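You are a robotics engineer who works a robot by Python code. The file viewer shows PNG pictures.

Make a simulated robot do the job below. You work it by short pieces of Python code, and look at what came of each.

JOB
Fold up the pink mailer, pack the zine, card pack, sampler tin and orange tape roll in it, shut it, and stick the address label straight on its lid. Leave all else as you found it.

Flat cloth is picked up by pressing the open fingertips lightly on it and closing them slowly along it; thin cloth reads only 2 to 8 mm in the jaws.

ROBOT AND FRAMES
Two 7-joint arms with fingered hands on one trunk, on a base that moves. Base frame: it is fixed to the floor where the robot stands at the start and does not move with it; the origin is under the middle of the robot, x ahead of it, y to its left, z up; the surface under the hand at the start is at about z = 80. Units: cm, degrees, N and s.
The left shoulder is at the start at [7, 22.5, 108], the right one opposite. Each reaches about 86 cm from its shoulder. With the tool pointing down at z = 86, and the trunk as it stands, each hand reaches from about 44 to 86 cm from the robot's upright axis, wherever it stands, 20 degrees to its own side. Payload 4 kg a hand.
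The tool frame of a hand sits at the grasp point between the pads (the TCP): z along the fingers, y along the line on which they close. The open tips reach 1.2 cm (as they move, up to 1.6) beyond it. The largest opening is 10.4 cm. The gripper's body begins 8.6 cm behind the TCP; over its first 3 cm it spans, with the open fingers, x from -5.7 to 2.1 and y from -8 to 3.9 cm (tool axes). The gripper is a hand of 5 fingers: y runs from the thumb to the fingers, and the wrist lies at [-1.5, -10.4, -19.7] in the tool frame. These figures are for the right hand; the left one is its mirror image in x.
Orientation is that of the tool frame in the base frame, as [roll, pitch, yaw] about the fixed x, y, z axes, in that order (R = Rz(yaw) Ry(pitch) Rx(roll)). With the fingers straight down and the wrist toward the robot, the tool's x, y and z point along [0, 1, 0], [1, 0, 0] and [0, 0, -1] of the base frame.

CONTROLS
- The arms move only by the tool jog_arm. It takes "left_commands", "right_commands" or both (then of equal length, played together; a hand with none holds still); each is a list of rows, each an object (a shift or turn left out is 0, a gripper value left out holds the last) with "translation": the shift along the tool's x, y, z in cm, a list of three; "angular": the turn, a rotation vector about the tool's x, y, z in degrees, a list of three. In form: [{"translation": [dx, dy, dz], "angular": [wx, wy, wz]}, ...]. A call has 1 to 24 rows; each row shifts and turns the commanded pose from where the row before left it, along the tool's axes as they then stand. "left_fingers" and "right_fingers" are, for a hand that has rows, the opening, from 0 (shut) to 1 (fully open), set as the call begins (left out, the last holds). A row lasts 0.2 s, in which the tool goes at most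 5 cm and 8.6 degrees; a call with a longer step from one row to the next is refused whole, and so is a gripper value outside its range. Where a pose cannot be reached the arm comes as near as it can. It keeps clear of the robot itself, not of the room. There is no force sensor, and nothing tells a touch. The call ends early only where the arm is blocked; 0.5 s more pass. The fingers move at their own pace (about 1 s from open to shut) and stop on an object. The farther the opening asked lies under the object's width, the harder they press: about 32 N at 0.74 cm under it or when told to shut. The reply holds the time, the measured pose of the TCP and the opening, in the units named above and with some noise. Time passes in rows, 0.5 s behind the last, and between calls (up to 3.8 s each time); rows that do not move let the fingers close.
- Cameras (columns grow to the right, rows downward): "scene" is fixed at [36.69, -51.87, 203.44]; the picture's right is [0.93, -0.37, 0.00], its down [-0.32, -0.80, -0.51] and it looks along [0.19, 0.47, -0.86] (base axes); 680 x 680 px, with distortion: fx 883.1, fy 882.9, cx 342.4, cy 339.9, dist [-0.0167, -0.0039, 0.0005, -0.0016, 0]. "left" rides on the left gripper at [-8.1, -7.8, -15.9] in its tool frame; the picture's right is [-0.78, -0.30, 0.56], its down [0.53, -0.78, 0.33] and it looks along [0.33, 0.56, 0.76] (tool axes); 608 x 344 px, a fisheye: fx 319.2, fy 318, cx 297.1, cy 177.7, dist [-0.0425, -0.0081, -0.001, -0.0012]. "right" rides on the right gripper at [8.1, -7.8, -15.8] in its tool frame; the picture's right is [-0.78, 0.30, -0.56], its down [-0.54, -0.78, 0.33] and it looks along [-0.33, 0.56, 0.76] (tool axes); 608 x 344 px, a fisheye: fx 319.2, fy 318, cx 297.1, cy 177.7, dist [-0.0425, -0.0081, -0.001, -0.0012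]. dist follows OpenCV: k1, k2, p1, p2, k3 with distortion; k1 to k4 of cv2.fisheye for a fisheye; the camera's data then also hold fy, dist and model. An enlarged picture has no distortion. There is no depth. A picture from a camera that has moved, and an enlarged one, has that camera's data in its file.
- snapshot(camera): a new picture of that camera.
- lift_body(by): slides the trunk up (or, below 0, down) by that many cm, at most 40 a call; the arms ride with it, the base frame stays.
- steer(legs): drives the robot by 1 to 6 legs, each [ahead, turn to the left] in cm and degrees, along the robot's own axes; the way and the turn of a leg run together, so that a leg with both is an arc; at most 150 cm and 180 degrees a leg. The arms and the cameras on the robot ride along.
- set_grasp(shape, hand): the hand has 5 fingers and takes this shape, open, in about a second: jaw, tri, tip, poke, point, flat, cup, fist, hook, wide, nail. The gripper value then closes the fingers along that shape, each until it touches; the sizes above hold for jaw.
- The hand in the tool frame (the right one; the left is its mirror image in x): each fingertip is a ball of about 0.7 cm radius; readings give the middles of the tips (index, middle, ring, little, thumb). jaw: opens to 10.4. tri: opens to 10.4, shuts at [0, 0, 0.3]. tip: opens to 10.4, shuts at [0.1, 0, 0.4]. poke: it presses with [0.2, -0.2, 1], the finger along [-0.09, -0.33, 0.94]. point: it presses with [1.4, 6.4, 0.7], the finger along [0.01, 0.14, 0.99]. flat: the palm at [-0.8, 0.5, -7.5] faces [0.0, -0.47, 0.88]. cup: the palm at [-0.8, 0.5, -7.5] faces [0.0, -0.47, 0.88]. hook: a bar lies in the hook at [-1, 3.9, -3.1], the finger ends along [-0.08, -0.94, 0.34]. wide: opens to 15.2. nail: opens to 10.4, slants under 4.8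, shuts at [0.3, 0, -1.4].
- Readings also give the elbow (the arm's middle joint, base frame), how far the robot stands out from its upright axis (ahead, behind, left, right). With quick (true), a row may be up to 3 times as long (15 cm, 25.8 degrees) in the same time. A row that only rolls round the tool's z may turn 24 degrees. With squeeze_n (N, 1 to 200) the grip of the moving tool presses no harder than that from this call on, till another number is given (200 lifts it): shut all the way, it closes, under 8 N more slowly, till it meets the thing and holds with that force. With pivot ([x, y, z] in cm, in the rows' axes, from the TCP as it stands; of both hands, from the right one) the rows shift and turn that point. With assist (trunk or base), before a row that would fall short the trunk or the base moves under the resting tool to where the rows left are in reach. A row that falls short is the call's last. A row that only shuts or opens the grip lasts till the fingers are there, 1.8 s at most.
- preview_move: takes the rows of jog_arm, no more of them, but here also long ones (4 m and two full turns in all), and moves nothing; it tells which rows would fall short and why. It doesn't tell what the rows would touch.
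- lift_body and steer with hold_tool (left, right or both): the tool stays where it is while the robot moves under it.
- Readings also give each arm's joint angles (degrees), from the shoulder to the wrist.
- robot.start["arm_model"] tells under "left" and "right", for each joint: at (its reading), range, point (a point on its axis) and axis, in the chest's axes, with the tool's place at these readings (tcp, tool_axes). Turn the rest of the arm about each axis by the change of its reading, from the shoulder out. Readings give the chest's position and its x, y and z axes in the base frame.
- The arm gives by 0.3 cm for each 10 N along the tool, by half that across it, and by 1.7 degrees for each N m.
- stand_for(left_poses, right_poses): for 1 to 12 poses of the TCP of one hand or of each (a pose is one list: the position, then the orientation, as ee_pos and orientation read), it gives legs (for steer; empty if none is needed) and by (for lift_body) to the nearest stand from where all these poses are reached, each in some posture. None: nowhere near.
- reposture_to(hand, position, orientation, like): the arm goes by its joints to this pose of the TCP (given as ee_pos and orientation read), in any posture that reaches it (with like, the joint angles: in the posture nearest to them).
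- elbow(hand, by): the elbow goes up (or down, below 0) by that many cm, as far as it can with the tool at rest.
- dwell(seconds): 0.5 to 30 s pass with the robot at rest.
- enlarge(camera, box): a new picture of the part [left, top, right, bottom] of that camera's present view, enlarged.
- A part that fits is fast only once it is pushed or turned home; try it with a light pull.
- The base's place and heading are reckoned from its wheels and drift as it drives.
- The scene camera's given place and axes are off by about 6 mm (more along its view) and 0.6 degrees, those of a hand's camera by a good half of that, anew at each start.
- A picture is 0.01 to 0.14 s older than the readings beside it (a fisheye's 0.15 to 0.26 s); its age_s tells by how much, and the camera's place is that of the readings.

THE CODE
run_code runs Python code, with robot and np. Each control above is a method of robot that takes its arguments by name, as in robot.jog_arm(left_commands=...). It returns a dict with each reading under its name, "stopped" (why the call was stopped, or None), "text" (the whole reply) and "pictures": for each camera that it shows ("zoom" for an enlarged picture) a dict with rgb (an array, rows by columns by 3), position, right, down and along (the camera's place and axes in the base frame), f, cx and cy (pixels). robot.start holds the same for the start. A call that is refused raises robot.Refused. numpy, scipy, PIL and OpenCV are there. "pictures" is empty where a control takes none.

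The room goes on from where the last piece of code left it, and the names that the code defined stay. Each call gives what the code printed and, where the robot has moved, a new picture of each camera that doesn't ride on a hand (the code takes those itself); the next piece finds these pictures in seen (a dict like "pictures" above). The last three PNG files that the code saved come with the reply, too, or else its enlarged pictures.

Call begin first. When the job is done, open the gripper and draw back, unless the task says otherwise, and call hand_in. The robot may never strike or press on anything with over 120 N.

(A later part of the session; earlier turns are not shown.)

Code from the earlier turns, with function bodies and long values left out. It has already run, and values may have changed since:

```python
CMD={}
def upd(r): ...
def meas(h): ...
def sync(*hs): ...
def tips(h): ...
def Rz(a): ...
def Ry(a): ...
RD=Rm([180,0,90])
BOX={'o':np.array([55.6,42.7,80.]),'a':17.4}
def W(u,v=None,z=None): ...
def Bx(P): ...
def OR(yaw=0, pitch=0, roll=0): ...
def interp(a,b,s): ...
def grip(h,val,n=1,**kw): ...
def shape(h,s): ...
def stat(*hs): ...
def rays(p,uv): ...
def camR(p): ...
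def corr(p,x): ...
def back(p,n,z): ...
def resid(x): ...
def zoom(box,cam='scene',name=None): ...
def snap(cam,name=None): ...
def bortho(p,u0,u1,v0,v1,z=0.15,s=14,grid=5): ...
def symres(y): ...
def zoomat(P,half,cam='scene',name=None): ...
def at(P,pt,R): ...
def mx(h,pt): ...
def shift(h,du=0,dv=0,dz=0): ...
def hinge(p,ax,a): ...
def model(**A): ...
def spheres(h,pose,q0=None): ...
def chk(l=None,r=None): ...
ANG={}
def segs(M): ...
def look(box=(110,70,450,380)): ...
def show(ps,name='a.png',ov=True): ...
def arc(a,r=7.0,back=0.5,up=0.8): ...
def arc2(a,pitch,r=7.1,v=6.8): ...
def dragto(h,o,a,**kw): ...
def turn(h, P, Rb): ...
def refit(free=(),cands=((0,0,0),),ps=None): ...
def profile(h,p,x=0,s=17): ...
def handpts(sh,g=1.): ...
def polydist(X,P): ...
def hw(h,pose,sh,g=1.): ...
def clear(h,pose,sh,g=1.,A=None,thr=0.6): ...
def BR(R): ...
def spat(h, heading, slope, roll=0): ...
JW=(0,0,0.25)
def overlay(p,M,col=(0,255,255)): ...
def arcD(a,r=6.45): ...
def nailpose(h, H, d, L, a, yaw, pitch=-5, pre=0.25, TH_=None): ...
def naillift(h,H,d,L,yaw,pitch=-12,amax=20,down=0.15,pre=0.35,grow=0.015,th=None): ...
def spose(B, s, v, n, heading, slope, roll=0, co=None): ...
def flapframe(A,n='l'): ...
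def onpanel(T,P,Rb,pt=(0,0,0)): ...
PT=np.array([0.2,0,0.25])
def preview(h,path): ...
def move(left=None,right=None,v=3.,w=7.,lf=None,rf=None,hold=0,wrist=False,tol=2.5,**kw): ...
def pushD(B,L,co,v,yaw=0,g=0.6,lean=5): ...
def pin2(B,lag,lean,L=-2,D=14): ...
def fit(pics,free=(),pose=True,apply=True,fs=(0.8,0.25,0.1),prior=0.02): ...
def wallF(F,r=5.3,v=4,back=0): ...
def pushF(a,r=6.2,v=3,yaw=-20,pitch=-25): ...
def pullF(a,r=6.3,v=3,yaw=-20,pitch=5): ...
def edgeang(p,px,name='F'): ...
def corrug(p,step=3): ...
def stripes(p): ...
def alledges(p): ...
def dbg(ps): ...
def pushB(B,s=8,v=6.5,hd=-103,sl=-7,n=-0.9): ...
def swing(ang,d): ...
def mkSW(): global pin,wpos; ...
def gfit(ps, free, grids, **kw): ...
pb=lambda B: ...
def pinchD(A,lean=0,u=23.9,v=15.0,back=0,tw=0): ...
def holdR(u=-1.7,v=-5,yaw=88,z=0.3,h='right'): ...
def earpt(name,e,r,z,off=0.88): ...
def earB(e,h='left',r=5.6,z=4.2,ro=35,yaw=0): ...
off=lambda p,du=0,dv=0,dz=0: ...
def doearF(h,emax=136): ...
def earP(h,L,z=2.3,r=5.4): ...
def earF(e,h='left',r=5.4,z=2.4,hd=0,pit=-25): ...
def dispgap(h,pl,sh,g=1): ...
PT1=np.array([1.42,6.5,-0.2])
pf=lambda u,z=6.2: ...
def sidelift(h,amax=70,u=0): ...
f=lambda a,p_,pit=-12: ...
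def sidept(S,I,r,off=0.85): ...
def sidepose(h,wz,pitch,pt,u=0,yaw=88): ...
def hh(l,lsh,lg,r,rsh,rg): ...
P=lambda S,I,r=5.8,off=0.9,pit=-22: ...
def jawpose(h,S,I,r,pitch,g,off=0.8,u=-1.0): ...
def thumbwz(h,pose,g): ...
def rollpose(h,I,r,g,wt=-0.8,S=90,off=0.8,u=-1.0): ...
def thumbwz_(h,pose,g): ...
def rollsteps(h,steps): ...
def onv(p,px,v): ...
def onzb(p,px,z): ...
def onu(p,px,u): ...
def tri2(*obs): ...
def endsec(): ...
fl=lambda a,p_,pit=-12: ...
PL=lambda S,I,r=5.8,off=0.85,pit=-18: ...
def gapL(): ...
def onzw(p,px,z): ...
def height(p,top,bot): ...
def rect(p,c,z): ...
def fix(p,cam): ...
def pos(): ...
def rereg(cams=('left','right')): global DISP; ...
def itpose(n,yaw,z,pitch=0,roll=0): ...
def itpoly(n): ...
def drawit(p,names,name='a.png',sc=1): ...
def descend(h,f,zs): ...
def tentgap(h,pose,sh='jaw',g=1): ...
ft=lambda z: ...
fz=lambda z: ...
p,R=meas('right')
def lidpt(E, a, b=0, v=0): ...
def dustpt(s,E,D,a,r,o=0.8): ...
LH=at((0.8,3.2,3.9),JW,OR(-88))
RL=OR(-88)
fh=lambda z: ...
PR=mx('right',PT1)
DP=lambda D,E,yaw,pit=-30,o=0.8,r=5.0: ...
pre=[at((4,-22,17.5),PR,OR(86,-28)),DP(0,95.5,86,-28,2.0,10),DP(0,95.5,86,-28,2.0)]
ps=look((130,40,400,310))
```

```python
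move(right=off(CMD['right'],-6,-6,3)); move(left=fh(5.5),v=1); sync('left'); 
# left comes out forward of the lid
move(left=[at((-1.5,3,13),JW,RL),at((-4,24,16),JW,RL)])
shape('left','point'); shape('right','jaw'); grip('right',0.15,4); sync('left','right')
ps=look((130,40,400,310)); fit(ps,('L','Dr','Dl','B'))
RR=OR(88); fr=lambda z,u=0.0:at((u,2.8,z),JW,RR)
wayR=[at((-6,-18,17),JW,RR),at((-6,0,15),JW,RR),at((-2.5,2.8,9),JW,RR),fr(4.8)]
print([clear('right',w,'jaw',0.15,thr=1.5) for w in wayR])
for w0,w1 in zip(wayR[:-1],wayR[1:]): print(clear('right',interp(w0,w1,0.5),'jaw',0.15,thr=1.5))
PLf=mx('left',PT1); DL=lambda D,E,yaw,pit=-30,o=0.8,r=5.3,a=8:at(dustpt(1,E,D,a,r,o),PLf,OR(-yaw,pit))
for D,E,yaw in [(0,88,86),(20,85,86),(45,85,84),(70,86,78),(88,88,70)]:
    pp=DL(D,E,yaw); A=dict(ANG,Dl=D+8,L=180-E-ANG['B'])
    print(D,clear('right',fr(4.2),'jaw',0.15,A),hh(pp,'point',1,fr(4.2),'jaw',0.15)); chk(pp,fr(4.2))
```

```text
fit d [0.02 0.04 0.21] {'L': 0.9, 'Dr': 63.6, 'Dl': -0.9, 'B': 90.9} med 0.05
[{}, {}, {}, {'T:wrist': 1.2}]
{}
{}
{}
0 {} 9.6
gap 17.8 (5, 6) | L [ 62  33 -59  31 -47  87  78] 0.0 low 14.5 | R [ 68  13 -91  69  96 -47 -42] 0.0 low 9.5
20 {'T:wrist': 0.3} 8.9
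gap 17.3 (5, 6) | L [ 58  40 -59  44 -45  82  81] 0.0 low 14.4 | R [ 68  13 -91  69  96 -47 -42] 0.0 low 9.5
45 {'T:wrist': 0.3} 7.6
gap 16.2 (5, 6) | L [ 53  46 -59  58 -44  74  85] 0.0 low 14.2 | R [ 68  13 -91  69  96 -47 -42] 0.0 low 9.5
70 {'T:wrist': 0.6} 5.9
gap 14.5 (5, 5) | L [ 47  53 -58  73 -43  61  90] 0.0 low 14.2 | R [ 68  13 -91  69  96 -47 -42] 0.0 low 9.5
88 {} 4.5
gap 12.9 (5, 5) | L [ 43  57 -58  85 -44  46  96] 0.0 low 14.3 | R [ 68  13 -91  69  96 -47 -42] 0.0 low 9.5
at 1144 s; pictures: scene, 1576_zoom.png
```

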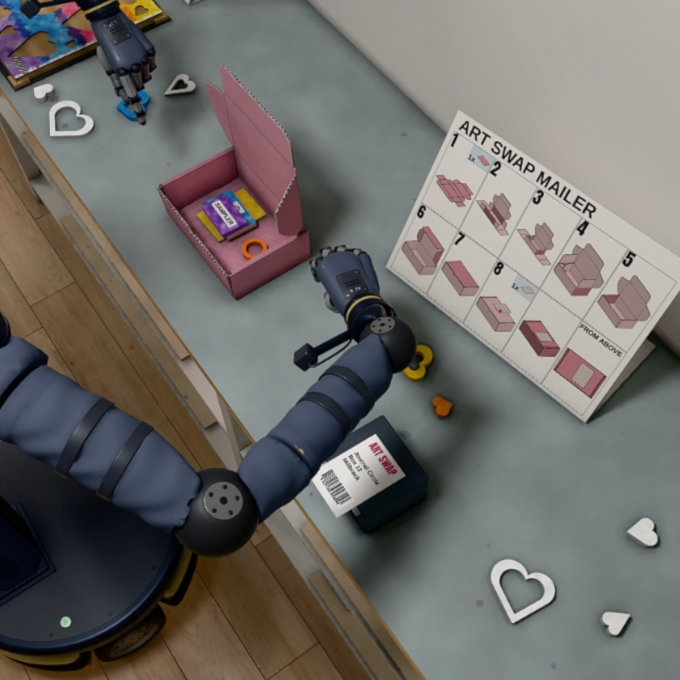

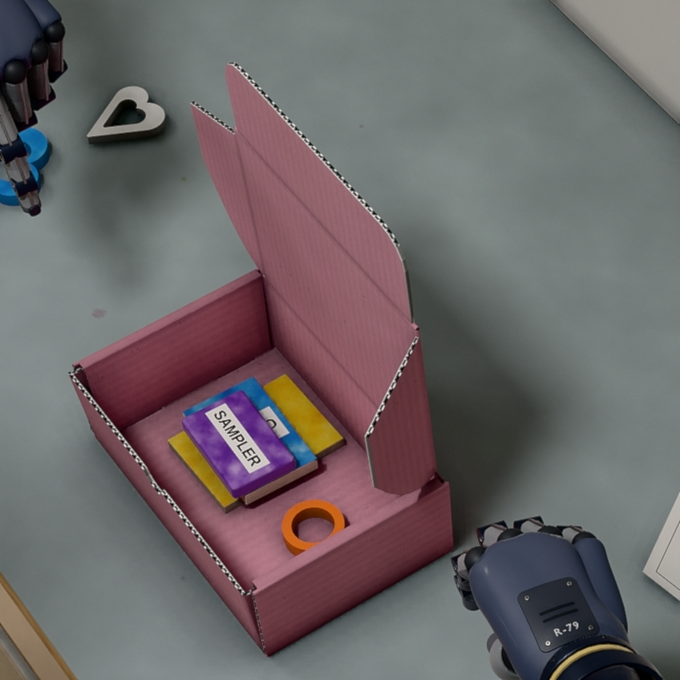

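```python
move(right=wayR,v=3,hold=1); move(right=fr(3.2),v=0.4); stat('right')
pre=[at((2,23,16.5),PLf,OR(-86,-28)),DL(0,88,86,-28,2.0,10),DL(0,88,86,-28,2.0)]
print([clear('left',w,'point',1) for w in pre])
move(left=pre,v=2)
move(left=[DL(0,88,86,-28),DL(10,86,86),DL(25,85,86),DL(45,85,84),DL(60,86,80),DL(75,87,75),DL(86,88,70)],v=1.0); stat()
ps=look((130,40,400,310)); gfit(ps,('L','Dl'),(range(-10,21,5),range(70,111,10))); show(ps); print(BOX)
move(left=[DL(72,88,72),DL(55,88,74,o=1.5),DL(45,88,76,o=2.5)],v=1.2)
ps=look((130,40,400,310)); gfit(ps,('L','Dl'),(range(-10,21,5),range(40,101,10))); fit(ps,('L','Dl','Dr','B','T')); show(ps,'b.png')
```

```text
right off by [-0.29 -0.17  0.25] 0.2
right off by [-0.11 -0.06  1.29] 0.2
right jaw w 1.57 tcp [-0.11  2.74  4.74] y [ 0.04  1.   -0.  ] z [ 0. -0. -1.] q [66.1, 13.4, -87.1, 69.8, 92.6, -49.2, -41.1] elb [-17. -32.  31.]
   idx [-0.7   4.31  4.34] mid [1.1  4.1  4.37] thb [-0.19  1.03  4.43]
[{}, {}, {}]
Traceback (most recent call last):
  File "code191", line 4, in <module>
    move(left=pre,v=2)
    ~~~~^^^^^^^^^^^^^^
  File "code56", line 20, in move
    if 'every row is in reach' not in pv['text']: raise RuntimeError(pv['text'])
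                                                  ^^^^^^^^^^^^^^^^^^^^^^^^^^^^^^
RuntimeError: left hand would fall short: row 9 (row 9: the arm is stretched; short by 1.5 cm and 0.0 degrees; another posture of the arm reaches the last pose; with assist the robot looks for a place from which the rows are in reach)
left fingertips at the last pose, as now bent (base frame): [[60.2, 58.2, 95.4], [60.1, 67.3, 97.2], [61.4, 68.2, 97.6], [62.5, 68.7, 97.9], [58.8, 62.0, 96.3]]
at 1149 s; pictures: scene
```

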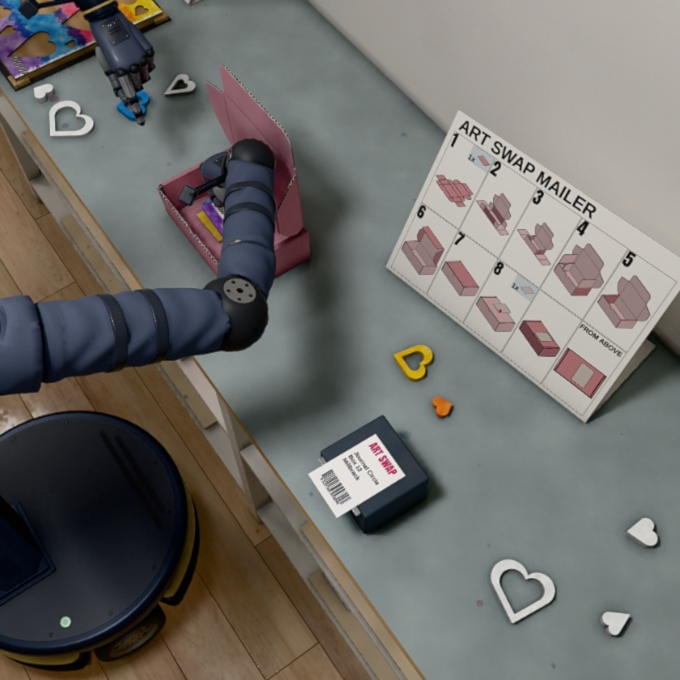

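```python
pre=[at((2,21,16),PLf,OR(-82,-22)),DL(0,88,82,-22,1.8,8.6),DL(0,88,82,-22,1.8)]
print([clear('left',w,'point',1) for w in pre],clear('left',interp(pre[0],pre[1],0.8),'point',1,thr=1.2),clear('left',DL(0,88,82,-22,0.9),'point',1))
move(left=pre,v=2)
move(left=[DL(0,88,82,-22),DL(10,86,83,-25),DL(25,85,84),DL(45,85,84),DL(60,86,80),DL(75,87,75),DL(86,88,70)],v=1.0); stat()
ps=look((130,40,400,310)); gfit(ps,('L','Dl'),(range(-10,21,5),range(70,111,10))); show(ps); print(BOX)
move(left=[DL(72,88,72),DL(55,88,74,o=1.5),DL(45,88,76,o=2.5)],v=1.2)
ps=look((130,40,400,310)); gfit(ps,('L','Dl'),(range(-10,21,5),range(40,101,10))); fit(ps,('L','Dl','Dr','B','T')); show(ps,'b.png')
```

```text
[{}, {}, {}] {} {'Dl:idx': -0.2, 'Dl:idxT': -0.1}
left point w 0.01 tcp [ 1.41 17.43 11.9 ] y [ 0.29 -0.81  0.5 ] z [ 0.18 -0.47 -0.86] q [47.0, 58.4, -64.0, 84.1, -38.9, 44.9, 93.1] elb [-32.  46.  32.]
   idx [ 1.95 11.95 15.05] mid [ 1.12 21.06 16.46] thb [ 0.28 15.59 15.78]
right jaw w 1.54 tcp [-0.1   2.95  4.66] y [0.04 1.   0.01] z [ 0.    0.01 -1.  ] q [65.8, 13.5, -86.9, 69.8, 92.9, -48.8, -41.6] elb [-17. -32.  31.]
   idx [-0.59  3.96  4.4 ] mid [1.08 4.21 4.42] thb [-0.22  2.23  4.57]
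fit d [-0.03 -0.08 -0.13] {'L': 2.6, 'Dl': 82.3} med 0.08
{'o': array([54.46, 40.55, 80.03]), 'a': np.float64(11.65330425036024)}
fit d [0.03 0.08 0.01] {'L': 1.3, 'Dl': 47.4} med 0.07
fit d [ 0.    0.01 -0.03] {'L': -0.8, 'Dl': 46.9, 'Dr': 62.3, 'B': 92.3, 'T': 1.9} med 0.05
at 1157 s; pictures: scene, a.png, b.png
```

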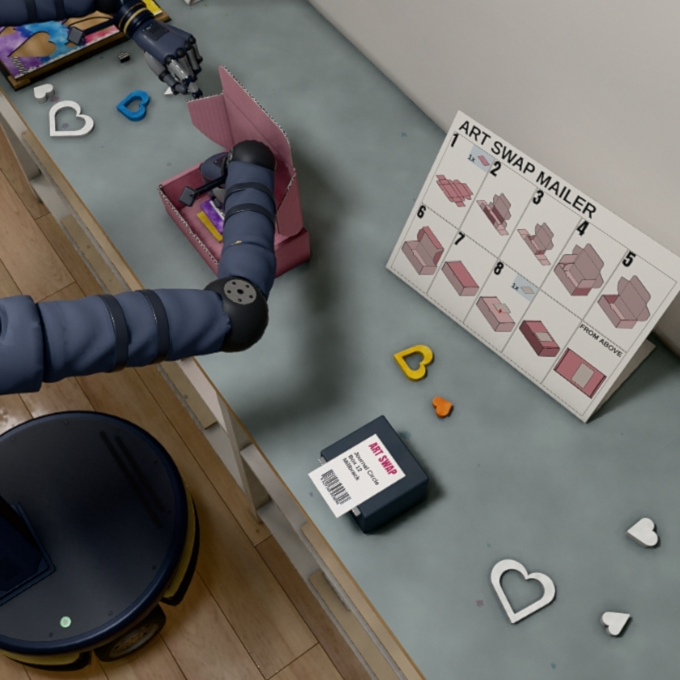

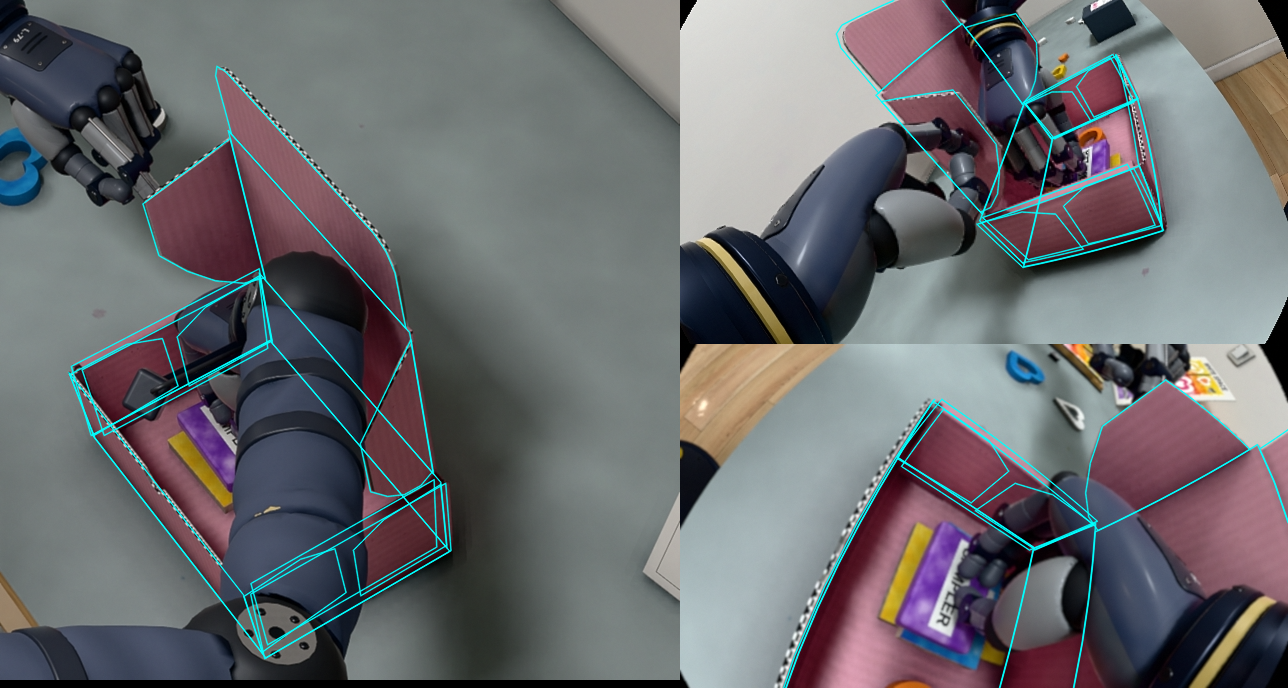

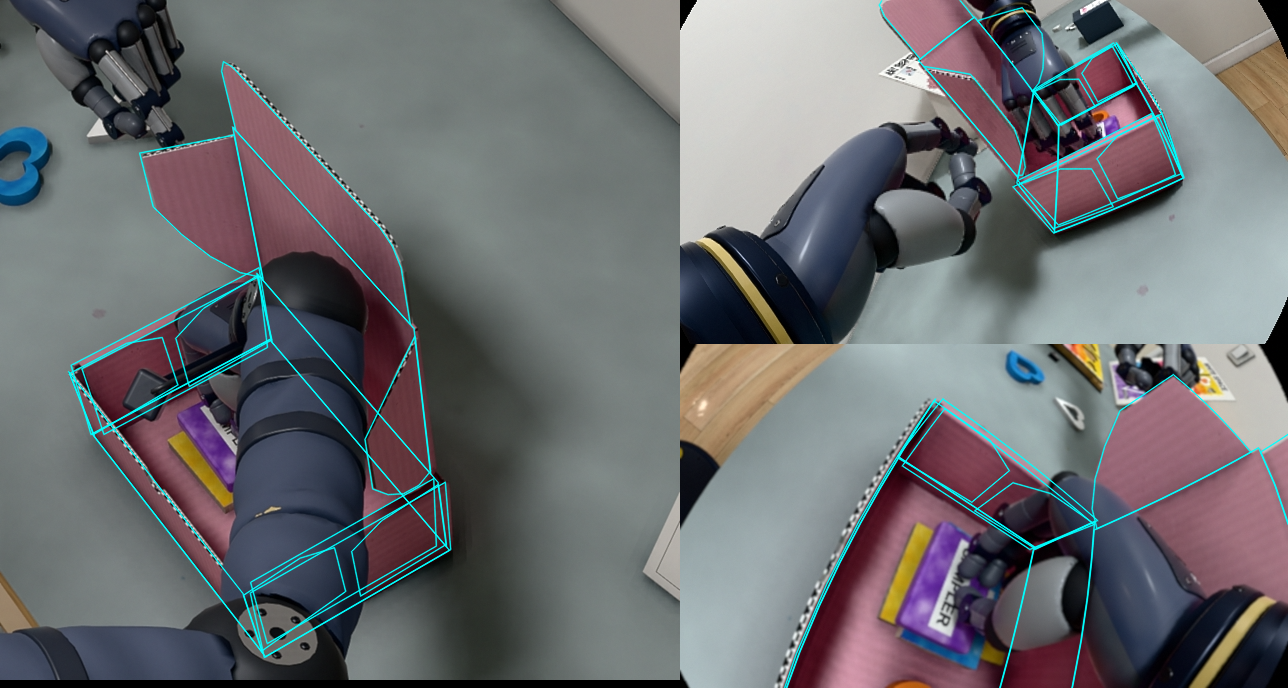

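```python
move(left=[DL(50,88,74,o=1.0),DL(70,88,72),DL(88,89,70),DL(104,91,66)],v=1.0)
ps=look((130,40,400,310)); gfit(ps,('L','Dl'),(range(-10,21,5),range(80,121,10)))
move(left=[DL(85,89,68),DL(65,88,72,o=1.5),DL(55,88,74,o=3.5)],v=1.2); move(left=off(CMD['left'],-3,6,2))
move(right=fr(5.5),v=1); sync('right'); move(right=wayR[::-1][1:],v=3)
ps=look((130,40,400,310)); gfit(ps,('L','Dl'),(range(-10,21,5),range(40,101,10))); fit(ps,('L','Dl','Dr','B','T','F')); show(ps,'b.png'); print(BOX)
```

```text
fit d [-0.07 -0.06  0.07] {'L': -3.3, 'Dl': 101.8} med 0.09
fit d [ 0.03  0.06 -0.15] {'L': -2.9, 'Dl': 61.0} med 0.08
fit d [ 0.02 -0.12  0.14] {'L': -0.3, 'Dl': 61.9, 'Dr': 65.6, 'B': 90.6, 'T': 0.9, 'F': 85.8} med 0.06
{'o': array([54.48, 40.52, 80.03]), 'a': np.float64(11.6990639029771)}
at 1166 s; pictures: scene, b.png
```

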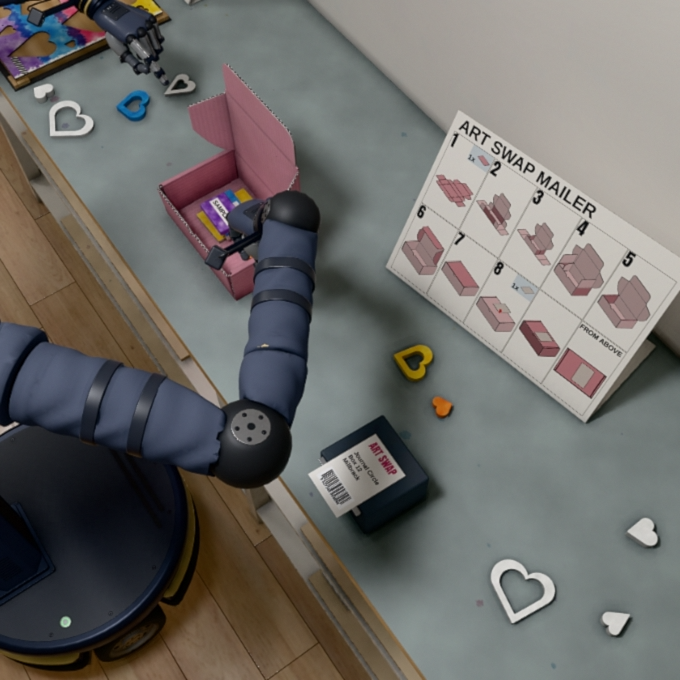

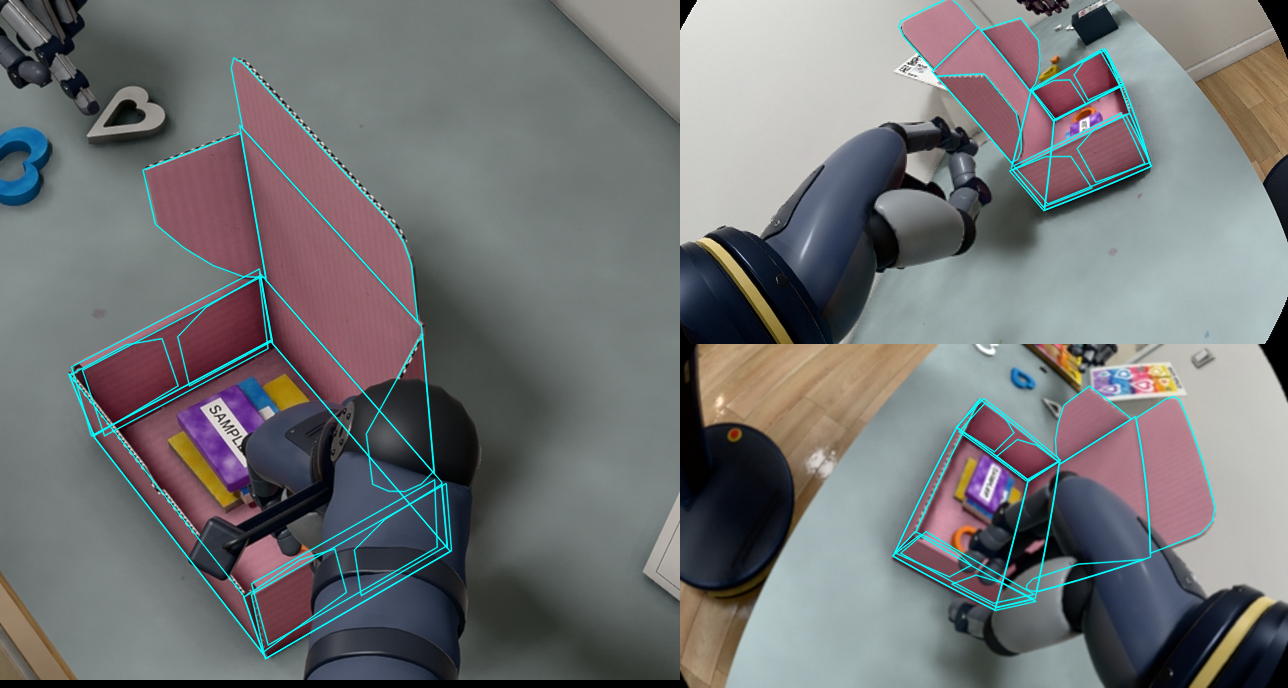

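```python
def Enow(): return 180-ANG['B']-ANG['L']
def tuckpt(E,T,r,o=0.,v=0):
    t=np.radians(T); return lidpt(E,14.55+r*np.cos(t)+o*np.sin(t),-r*np.sin(t)+o*np.cos(t),v)
print(PT,Enow())
TP=lambda T,pit,r=3.6,E=None,dz=0:at(tuckpt(Enow() if E is None else E,T,r,0,1.0)+[0,0,dz],(0,-0.05,0.33),OR(0,pit))
for T,pit in [(0,0),(10,-22),(30,-42),(60,-62),(92,-76)]:
    pp=TP(T,pit); print(T,clear('right',pp,'jaw',0.0,dict(ANG,T=T),thr=0.5)); chk(CMD['left'],pp)
move(right=[at((-8,-16,28),JW,OR(70)),at((-4,-6,33),JW,OR(25)),TP(0,0,10.5)],v=3.5,rf=0.3,hold=2); stat('right')
ps=look((130,20,400,290)); fit(ps,('L','B','T')); show(ps)
```

```text
[0.2  0.   0.25] 89.63154035452585
0 {'T:idxT': -0.1, 'T:midT': -0.1, 'T:rngT': -0.1, 'T:litT': 0.2, 'T:thb': 0.4, 'T:thbT': -0.1}
gap 24.5 (5, 7) | L [ 50  62 -60  69 -34  67  85] 0.0 low 16.4 | R [ 85   8 -79  83  49 -87  71] 0.0 low 31.1
10 {'T:idx': 0.3, 'T:idxT': -0.1, 'T:midT': -0.1, 'T:rngT': -0.2, 'T:lit': 0.2, 'T:litT': -0.2, 'T:thbT': -0.1}
gap 22.9 (5, 7) | L [ 50  62 -60  69 -34  67  85] 0.0 low 16.4 | R [ 68   9 -71  99  11 -93  71] 0.0 low 26.8
30 {'T:idx': 0.3, 'T:idxT': -0.1, 'T:midT': -0.1, 'T:rngT': -0.2, 'T:lit': 0.2, 'T:litT': -0.2, 'T:thbT': -0.1}
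gap 21.9 (5, 7) | L [ 50  62 -60  69 -34  67  85] 0.0 low 16.4 | R [ 55  10 -74 106 -20 -89  73] 0.0 low 20.3
60 {'T:idx': 0.5, 'T:idxT': -0.1, 'T:midT': -0.1, 'T:rngT': -0.1, 'T:litT': 0.1, 'T:thb': 0.4, 'T:thbT': -0.1}
gap 21.5 (5, 7) | L [ 50  62 -60  69 -34  67  85] 0.0 low 16.4 | R [ 55  12 -90 103 -44 -90  89] 0.0 low 19.4
92 {'T:idxT': -0.2, 'T:midT': -0.2, 'T:rngT': -0.1, 'T:thb': 0.1, 'T:thbT': -0.2}
gap 21.9 (5, 7) | L [ 50  62 -60  69 -34  67  85] 0.0 low 16.4 | R [ 16   1 -53  93  84  53 -88] 0.0 low 7.3
right off by [ 0.09  0.38 -0.08] 0.1
right jaw w 2.93 tcp [ 7.34  1.38 32.9 ] y [1. 0. 0.] z [-0.  0. -1.] q [100.0, 8.1, -87.5, 80.4, 63.9, -84.1, 72.9] elb [-14. -29.  50.]
   idx [ 9.59  2.03 32.45] mid [ 9.6   0.34 32.52] thb [ 4.91  1.4  32.59]
fit d [0.05 0.05 0.39] {'L': 1.6, 'B': 89.3, 'T': 1.4} med 0.06
at 1170 s; pictures: scene, a.png
```

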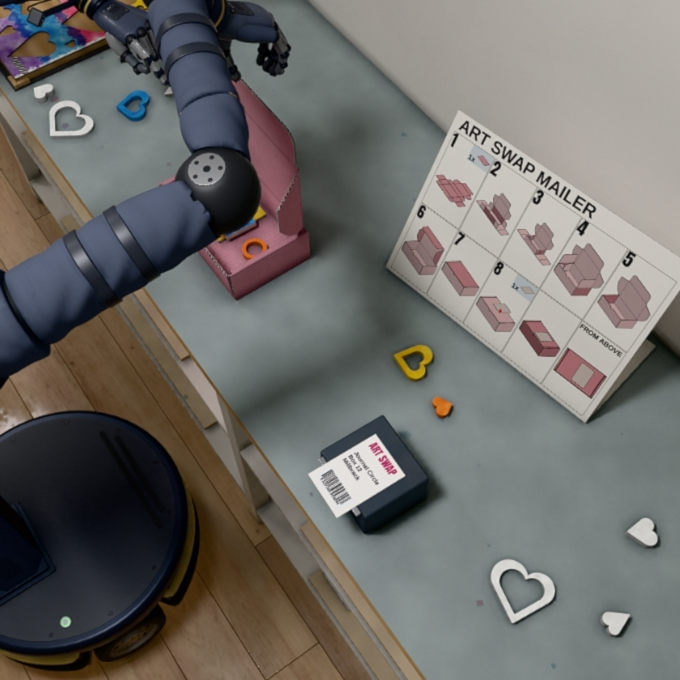

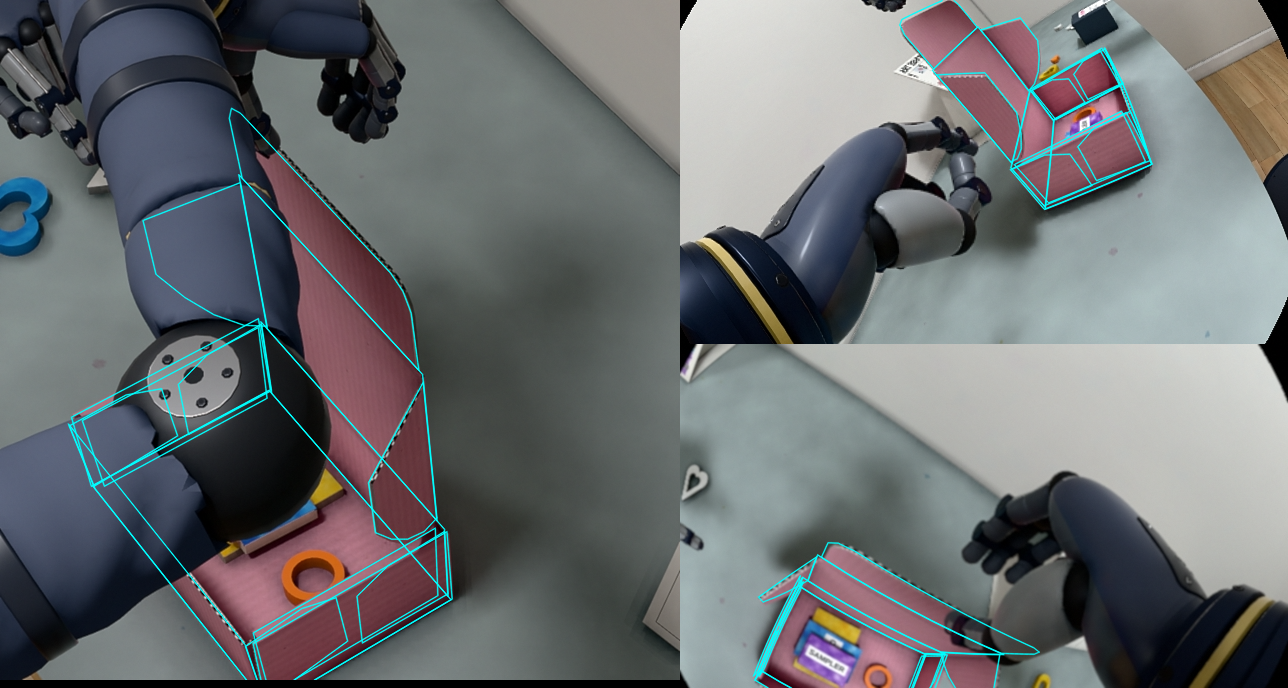

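```python
E0=Enow(); T0=ANG['T']
move(right=TP(T0,0,3.7),v=1.5,hold=1); print(grip('right',0.0,5,squeeze_n=25)); stat('right')
move(right=[TP(6,-14,3.45,E0-1),TP(15,-28,3.35,E0-1.5),TP(30,-42,3.4,E0-2),TP(45,-52,3.45,E0-2)],v=1.5,w=5); stat('right')
ps=look((130,20,400,290)); gfit(ps,('L','T'),(range(-10,21,5),range(0,71,10))); show(ps); print(BOX)
```

```text
0.0
right jaw w 0.0 tcp [ 7.25  1.28 26.22] y [ 1.    0.01 -0.  ] z [-0.  0. -1.] q [93.6, 9.0, -91.5, 83.0, 57.9, -79.5, 76.7] elb [-14. -30.  47.]
   idx [ 7.78  1.9  25.84] mid [ 7.65  0.06 25.99] thb [ 6.44  1.4  26.06]
right off by [-0.26  0.48  0.39] 0.7
right jaw w 0.0 tcp [ 3.73  1.48 25.07] y [0.62 0.01 0.79] z [ 0.79  0.01 -0.62] q [88.8, 6.3, -115.9, 107.4, -3.3, -100.7, 115.1] elb [-14. -28.  42.]
   idx [ 4.52  2.07 25.3 ] mid [ 4.21  0.43 25.15] thb [ 3.55  1.6  24.49]
fit d [-0.22 -0.09 -5.65] {'L': 6.5, 'T': 40.6} med 0.26
{'o': array([54.33, 40.45, 80.03]), 'a': np.float64(6.440666848985053)}
at 1176 s; pictures: scene, a.png
```

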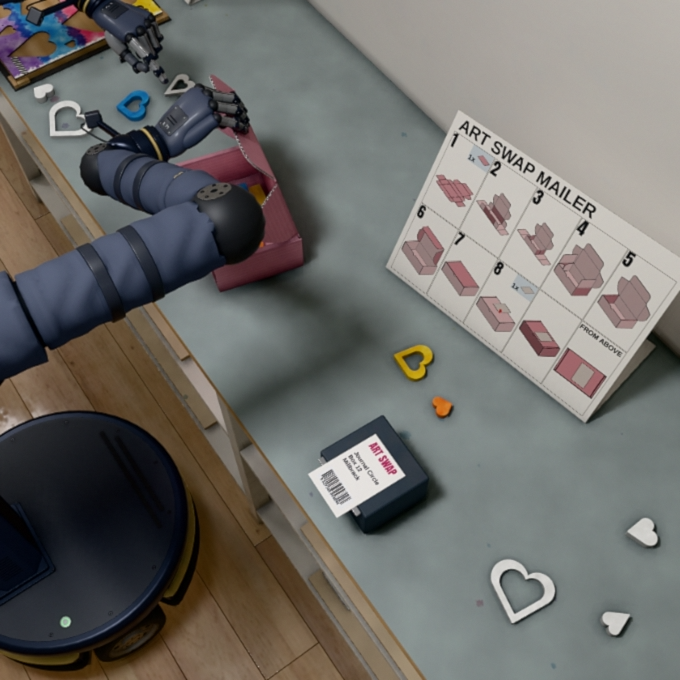

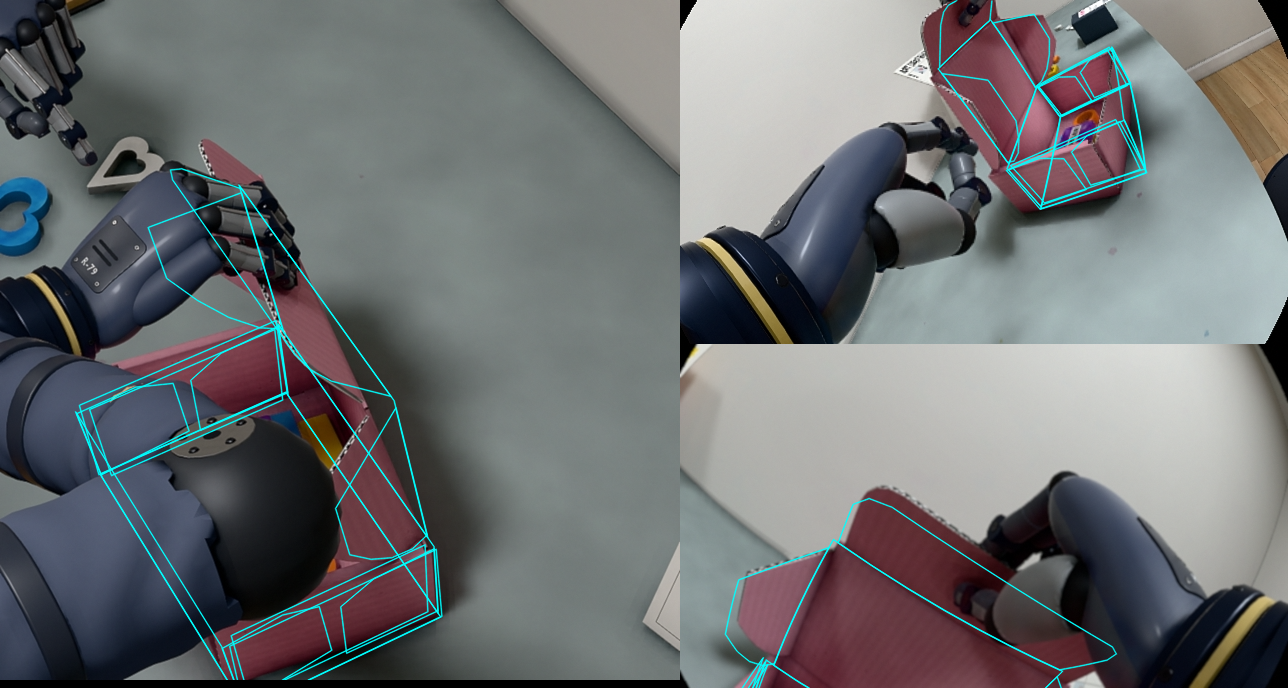

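```python
za=zoom((150,60,390,300),'scene','a.png'); zb=zoom((220,0,520,230),'left','b.png'); snap('right','c.png')
```

```text
at 1176 s; pictures: a.png, b.png, c.png
```

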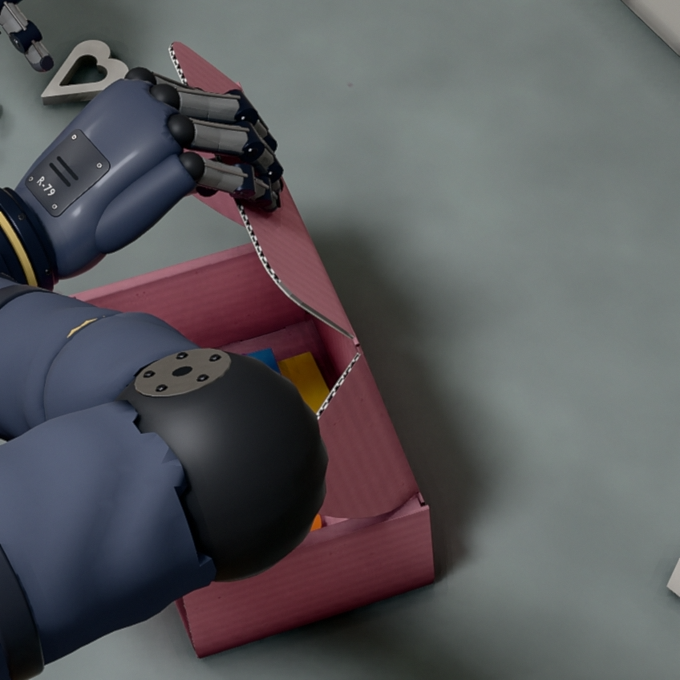

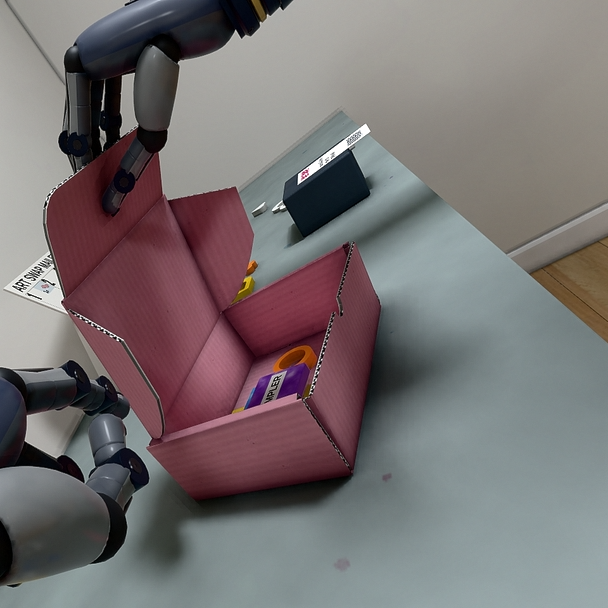

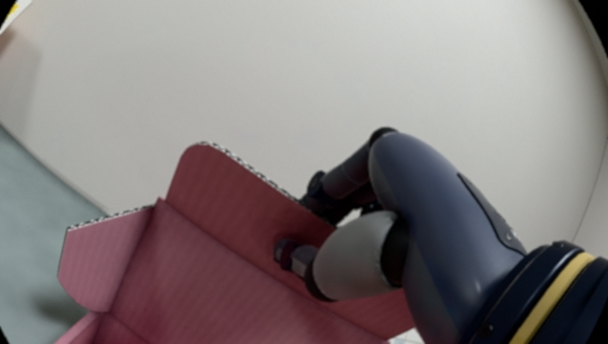

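```python
BOX['o']=np.array([54.48,40.55,80.03]); BOX['a']=12.0
print('FR bottom',tri2((za,(198,657)),(zb,(381,306))))
print('BL top',tri2((za,(250,243)),(zb,(149,445))))
print('BR top',tri2((za,(425,503)),(zb,(222,312))))
print('tuck crease R',tri2((za,(357,346)),(zb,(165,197))))
print('BR bottom z0',onzb(za,(434,580),0),'BL bottom z0',onzb(zb,(193,499),0),'FL bottom z0',onzb(zb,(352,474),0))
```

```text
FR bottom (array([-8.8 , -8.34, -0.15]), [0.17, 0.17])
BL top (array([ 9.16, 11.57,  7.78]), [0.75, 0.75])
BR top (array([  5.72, -11.84,   7.27]), [0.25, 0.25])
tuck crease R (array([  3.28, -10.2 ,  21.26]), [0.27, 0.27])
BR bottom z0 [  5.93 -12.14   0.  ] BL bottom z0 [11.21 10.33  0.  ] FL bottom z0 [-3.37 14.15  0.  ]
at 1176 s; pictures: none, as the robot has not moved
```

```python
BOX['o']=W(1.2,1.0,0); BOX['a']=-2.
ps=[za,zb,snap('right')]; gfit(ps,('L','T'),(range(-10,21,5),range(0,71,10))); fit(ps,('L','T','B','Dl','Dr')); show([za,snap('left'),ps[2]]); print(BOX); stat('right')
```

```text
fit d [-0.32  0.   -0.56] {'L': 10.4, 'T': 22.9} med 0.09
fit d [-0.02  0.04 -0.72] {'L': 15.4, 'T': 23.0, 'B': 85.5, 'Dl': 67.8, 'Dr': 67.3} med 0.05
{'o': array([55.1 , 41.84, 80.03]), 'a': np.float64(-3.275135789337539)}
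right jaw w 0.0 tcp [ 2.7   1.13 25.07] y [0.59 0.17 0.79] z [ 0.76  0.22 -0.62] q [88.8, 6.3, -115.9, 107.4, -3.3, -100.7, 115.1] elb [ -6. -32.  42.]
   idx [ 3.3   1.91 25.3 ] mid [ 3.44  0.24 25.15] thb [ 2.49  1.19 24.49]
at 1176 s; pictures: a.png
```

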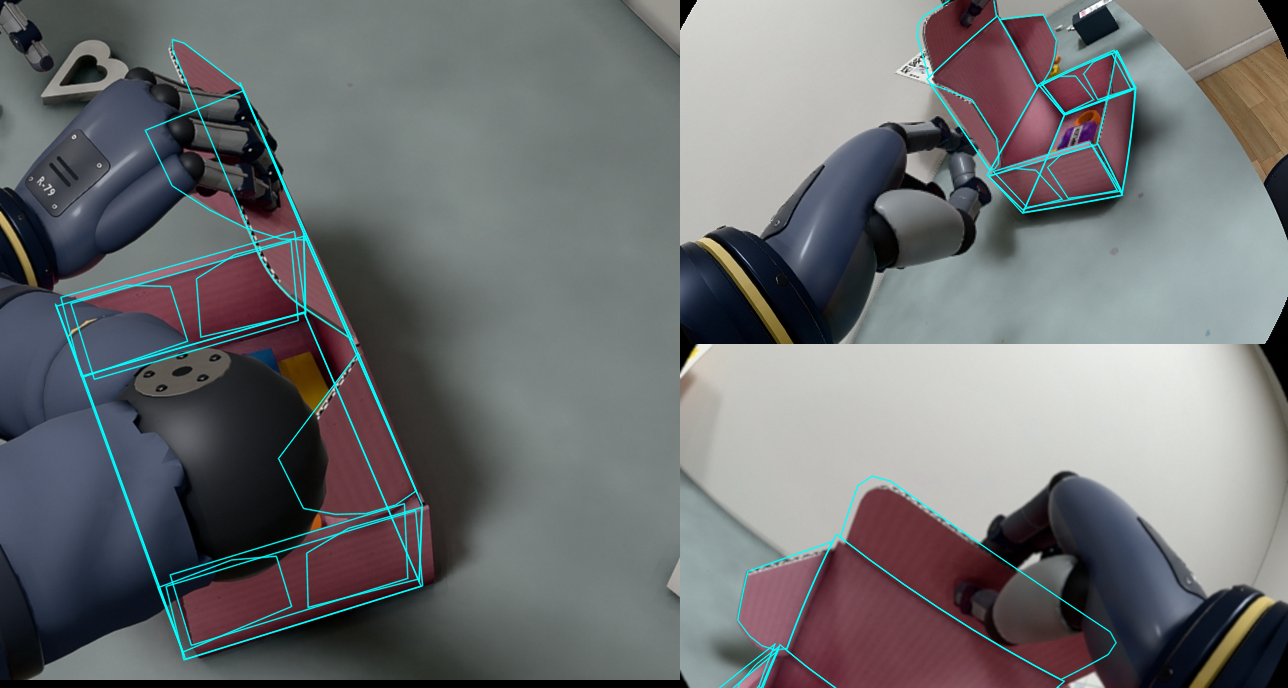

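```python
def ORw(yaww,pit): return Rz(yaww)@Ry(pit)@RD
PP=np.array([0,-0.05,0.33]); p,R=meas('right'); q0=Bx(CMD['right'][0]+CMD['right'][1]@PP); print(q0,Bx(p+R@PP))
TW=lambda u,z,pit,yw:(W(u,q0[1],z)-ORw(yw,pit)@PP,ORw(yw,pit))
move(right=[TW(3.4,23.6,-55,10),TW(3.3,22.7,-60,8)],v=0.4,w=3); stat('right')
ps=look((150,60,390,300)); gfit(ps,('L','T'),(range(-5,26,5),range(20,91,10))); show(ps); print(BOX)
```

```text
[ 3.3   0.79 24.44] [ 2.92  1.19 24.83]
right off by [-0.36  0.3   0.66] 1.0
right jaw w 0.0 tcp [ 2.68  1.05 23.57] y [0.48 0.1  0.87] z [ 0.85  0.18 -0.49] q [76.6, 5.3, -112.7, 100.9, -20.9, -106.0, 109.1] elb [ -8. -32.  35.]
   idx [ 3.13  1.73 23.81] mid [ 3.51  0.19 23.79] thb [ 2.52  0.96 22.82]
fit d [0.48 0.09 0.53] {'L': 11.7, 'T': 61.7} med 0.08
{'o': array([55.58, 41.89, 80.03]), 'a': np.float64(-2.7432807122815692)}
at 1178 s; pictures: scene, a.png
```

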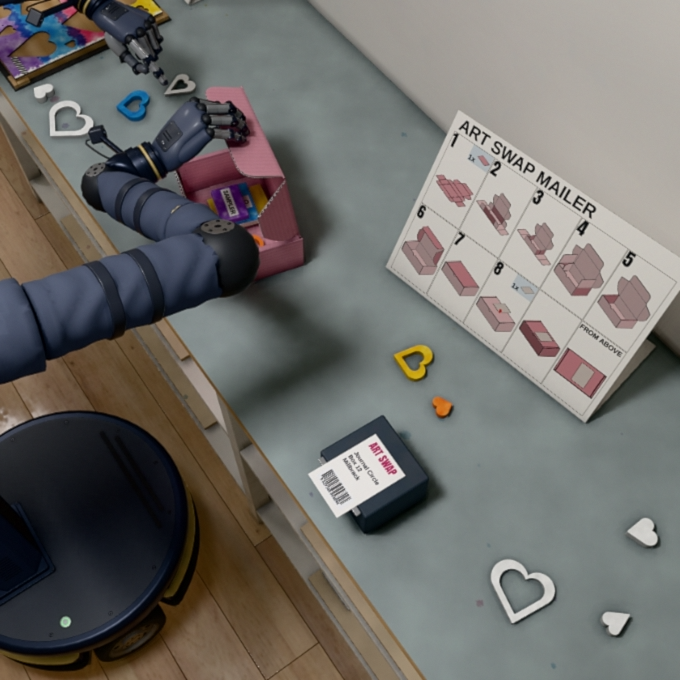

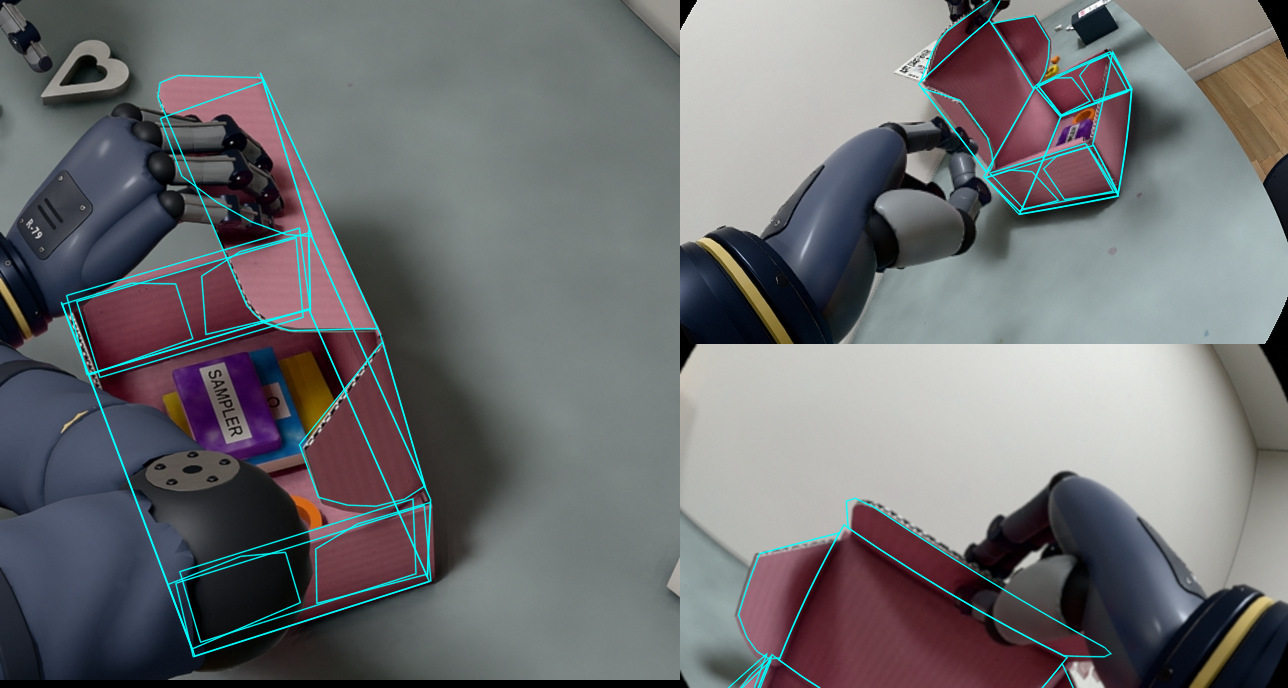

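```python
q0=Bx(CMD['right'][0]+CMD['right'][1]@PP); print(q0)
move(right=[TW(q0[0]-0.15,21.8,-65,6),TW(q0[0]-0.1,20.9,-70,5)],v=0.4,w=3); stat('right')
ps=look((150,60,390,300)); gfit(ps,('L','T'),(range(-5,26,5),range(60,111,10))); show(ps); print(BOX)
```

```text
[ 2.83  0.68 22.7 ]
right off by [-0.56  0.36  1.14] 1.8
right jaw w 0.0 tcp [ 1.88  1.01 22.2 ] y [0.31 0.04 0.95] z [ 0.94  0.14 -0.32] q [66.2, 3.4, -111.2, 91.4, -39.7, -108.1, 106.0] elb [-11. -31.  30.]
   idx [ 2.4   1.86 22.62] mid [ 2.69  0.01 22.73] thb [ 1.86  0.96 21.43]
fit d [-0.02 -0.    0.09] {'L': 11.0, 'T': 84.9} med 0.06
{'o': array([55.56, 41.89, 80.03]), 'a': np.float64(-2.6486650340645244)}
at 1180 s; pictures: scene, a.png
```

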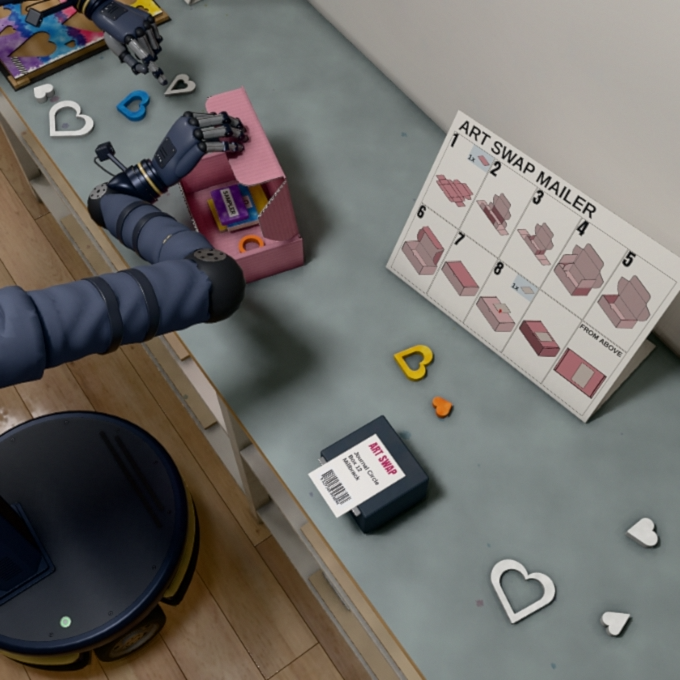

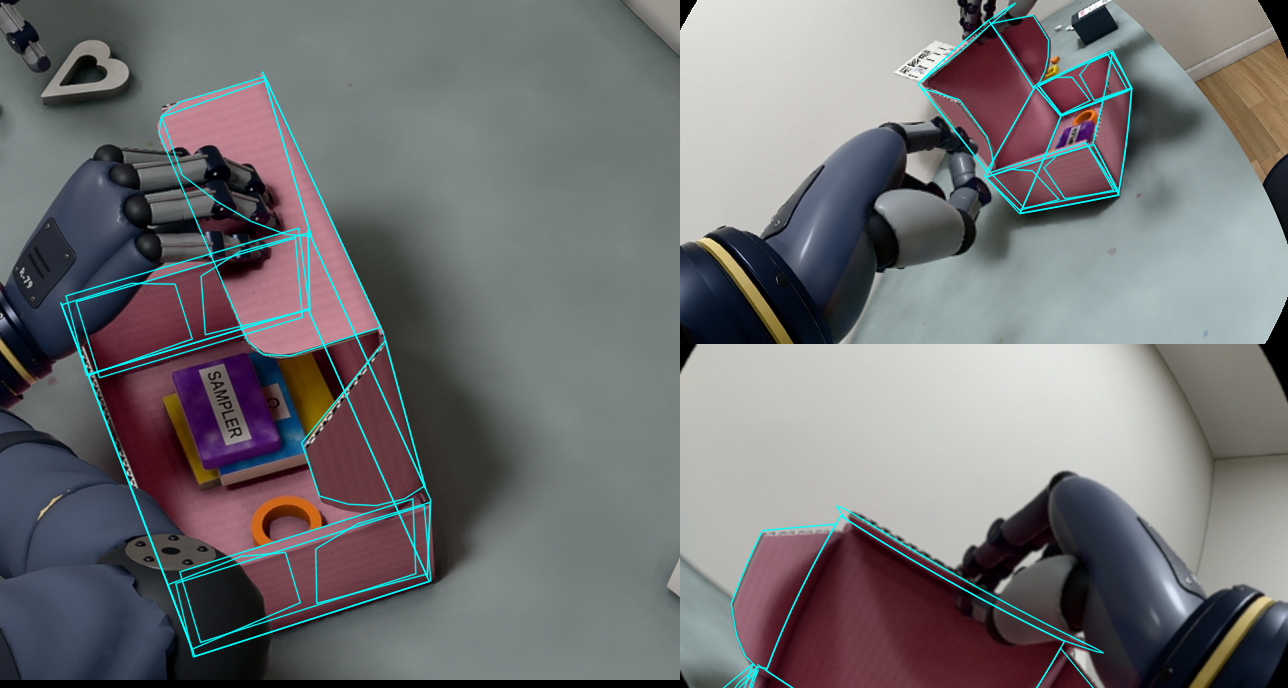

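```python
move(right=TW(q0[0]-0.1,20.6,-71,5),v=0.3,w=3)
move(right=[TW(q0[0]-0.2,22.3,-62,3),TW(q0[0]+0.3,23.8,-52,0)],v=0.5,w=4); stat('right')
grip('right',0.35,4,squeeze_n=200); sync('right'); p,R=CMD['right']
move(right=(p-R[:,2]*7,R),v=1.5); stat('right')
ps=look((150,50,400,300)); gfit(ps,('L','T'),(range(-5,26,5),range(20,91,10))); fit(ps,('L','T','B','Dl','Dr')); show(ps); print(BOX)
```

```text
right off by [-0.33  0.36  1.21] 2.0
right jaw w 0.0 tcp [ 2.84  0.83 24.19] y [0.61 0.03 0.79] z [ 0.79  0.04 -0.61] q [60.0, 4.7, -88.7, 98.6, -29.6, -103.7, 87.1] elb [-12. -32.  27.]
   idx [ 3.46  1.56 24.35] mid [ 3.52 -0.4  24.29] thb [ 2.57  0.76 23.47]
right jaw w 3.76 tcp [-2.66  0.5  28.42] y [0.61 0.03 0.79] z [ 0.79  0.04 -0.62] q [51.4, 0.3, -79.8, 107.9, -41.0, -108.5, 70.6] elb [-15. -30.  24.]
   idx [-0.83  1.19 30.24] mid [-0.71 -0.55 30.21] thb [-3.98  0.37 26.1 ]
fit d [-0.05 -0.12 -2.38] {'L': 8.4, 'T': 54.6} med 0.06
fit d [ 0.03 -0.01 -0.1 ] {'L': 2.2, 'T': 56.5, 'B': 89.7, 'Dl': 65.9, 'Dr': 62.7} med 0.05
{'o': array([55.54, 41.76, 80.03]), 'a': np.float64(-5.1220706433358325)}
at 1186 s; pictures: scene, a.png
```

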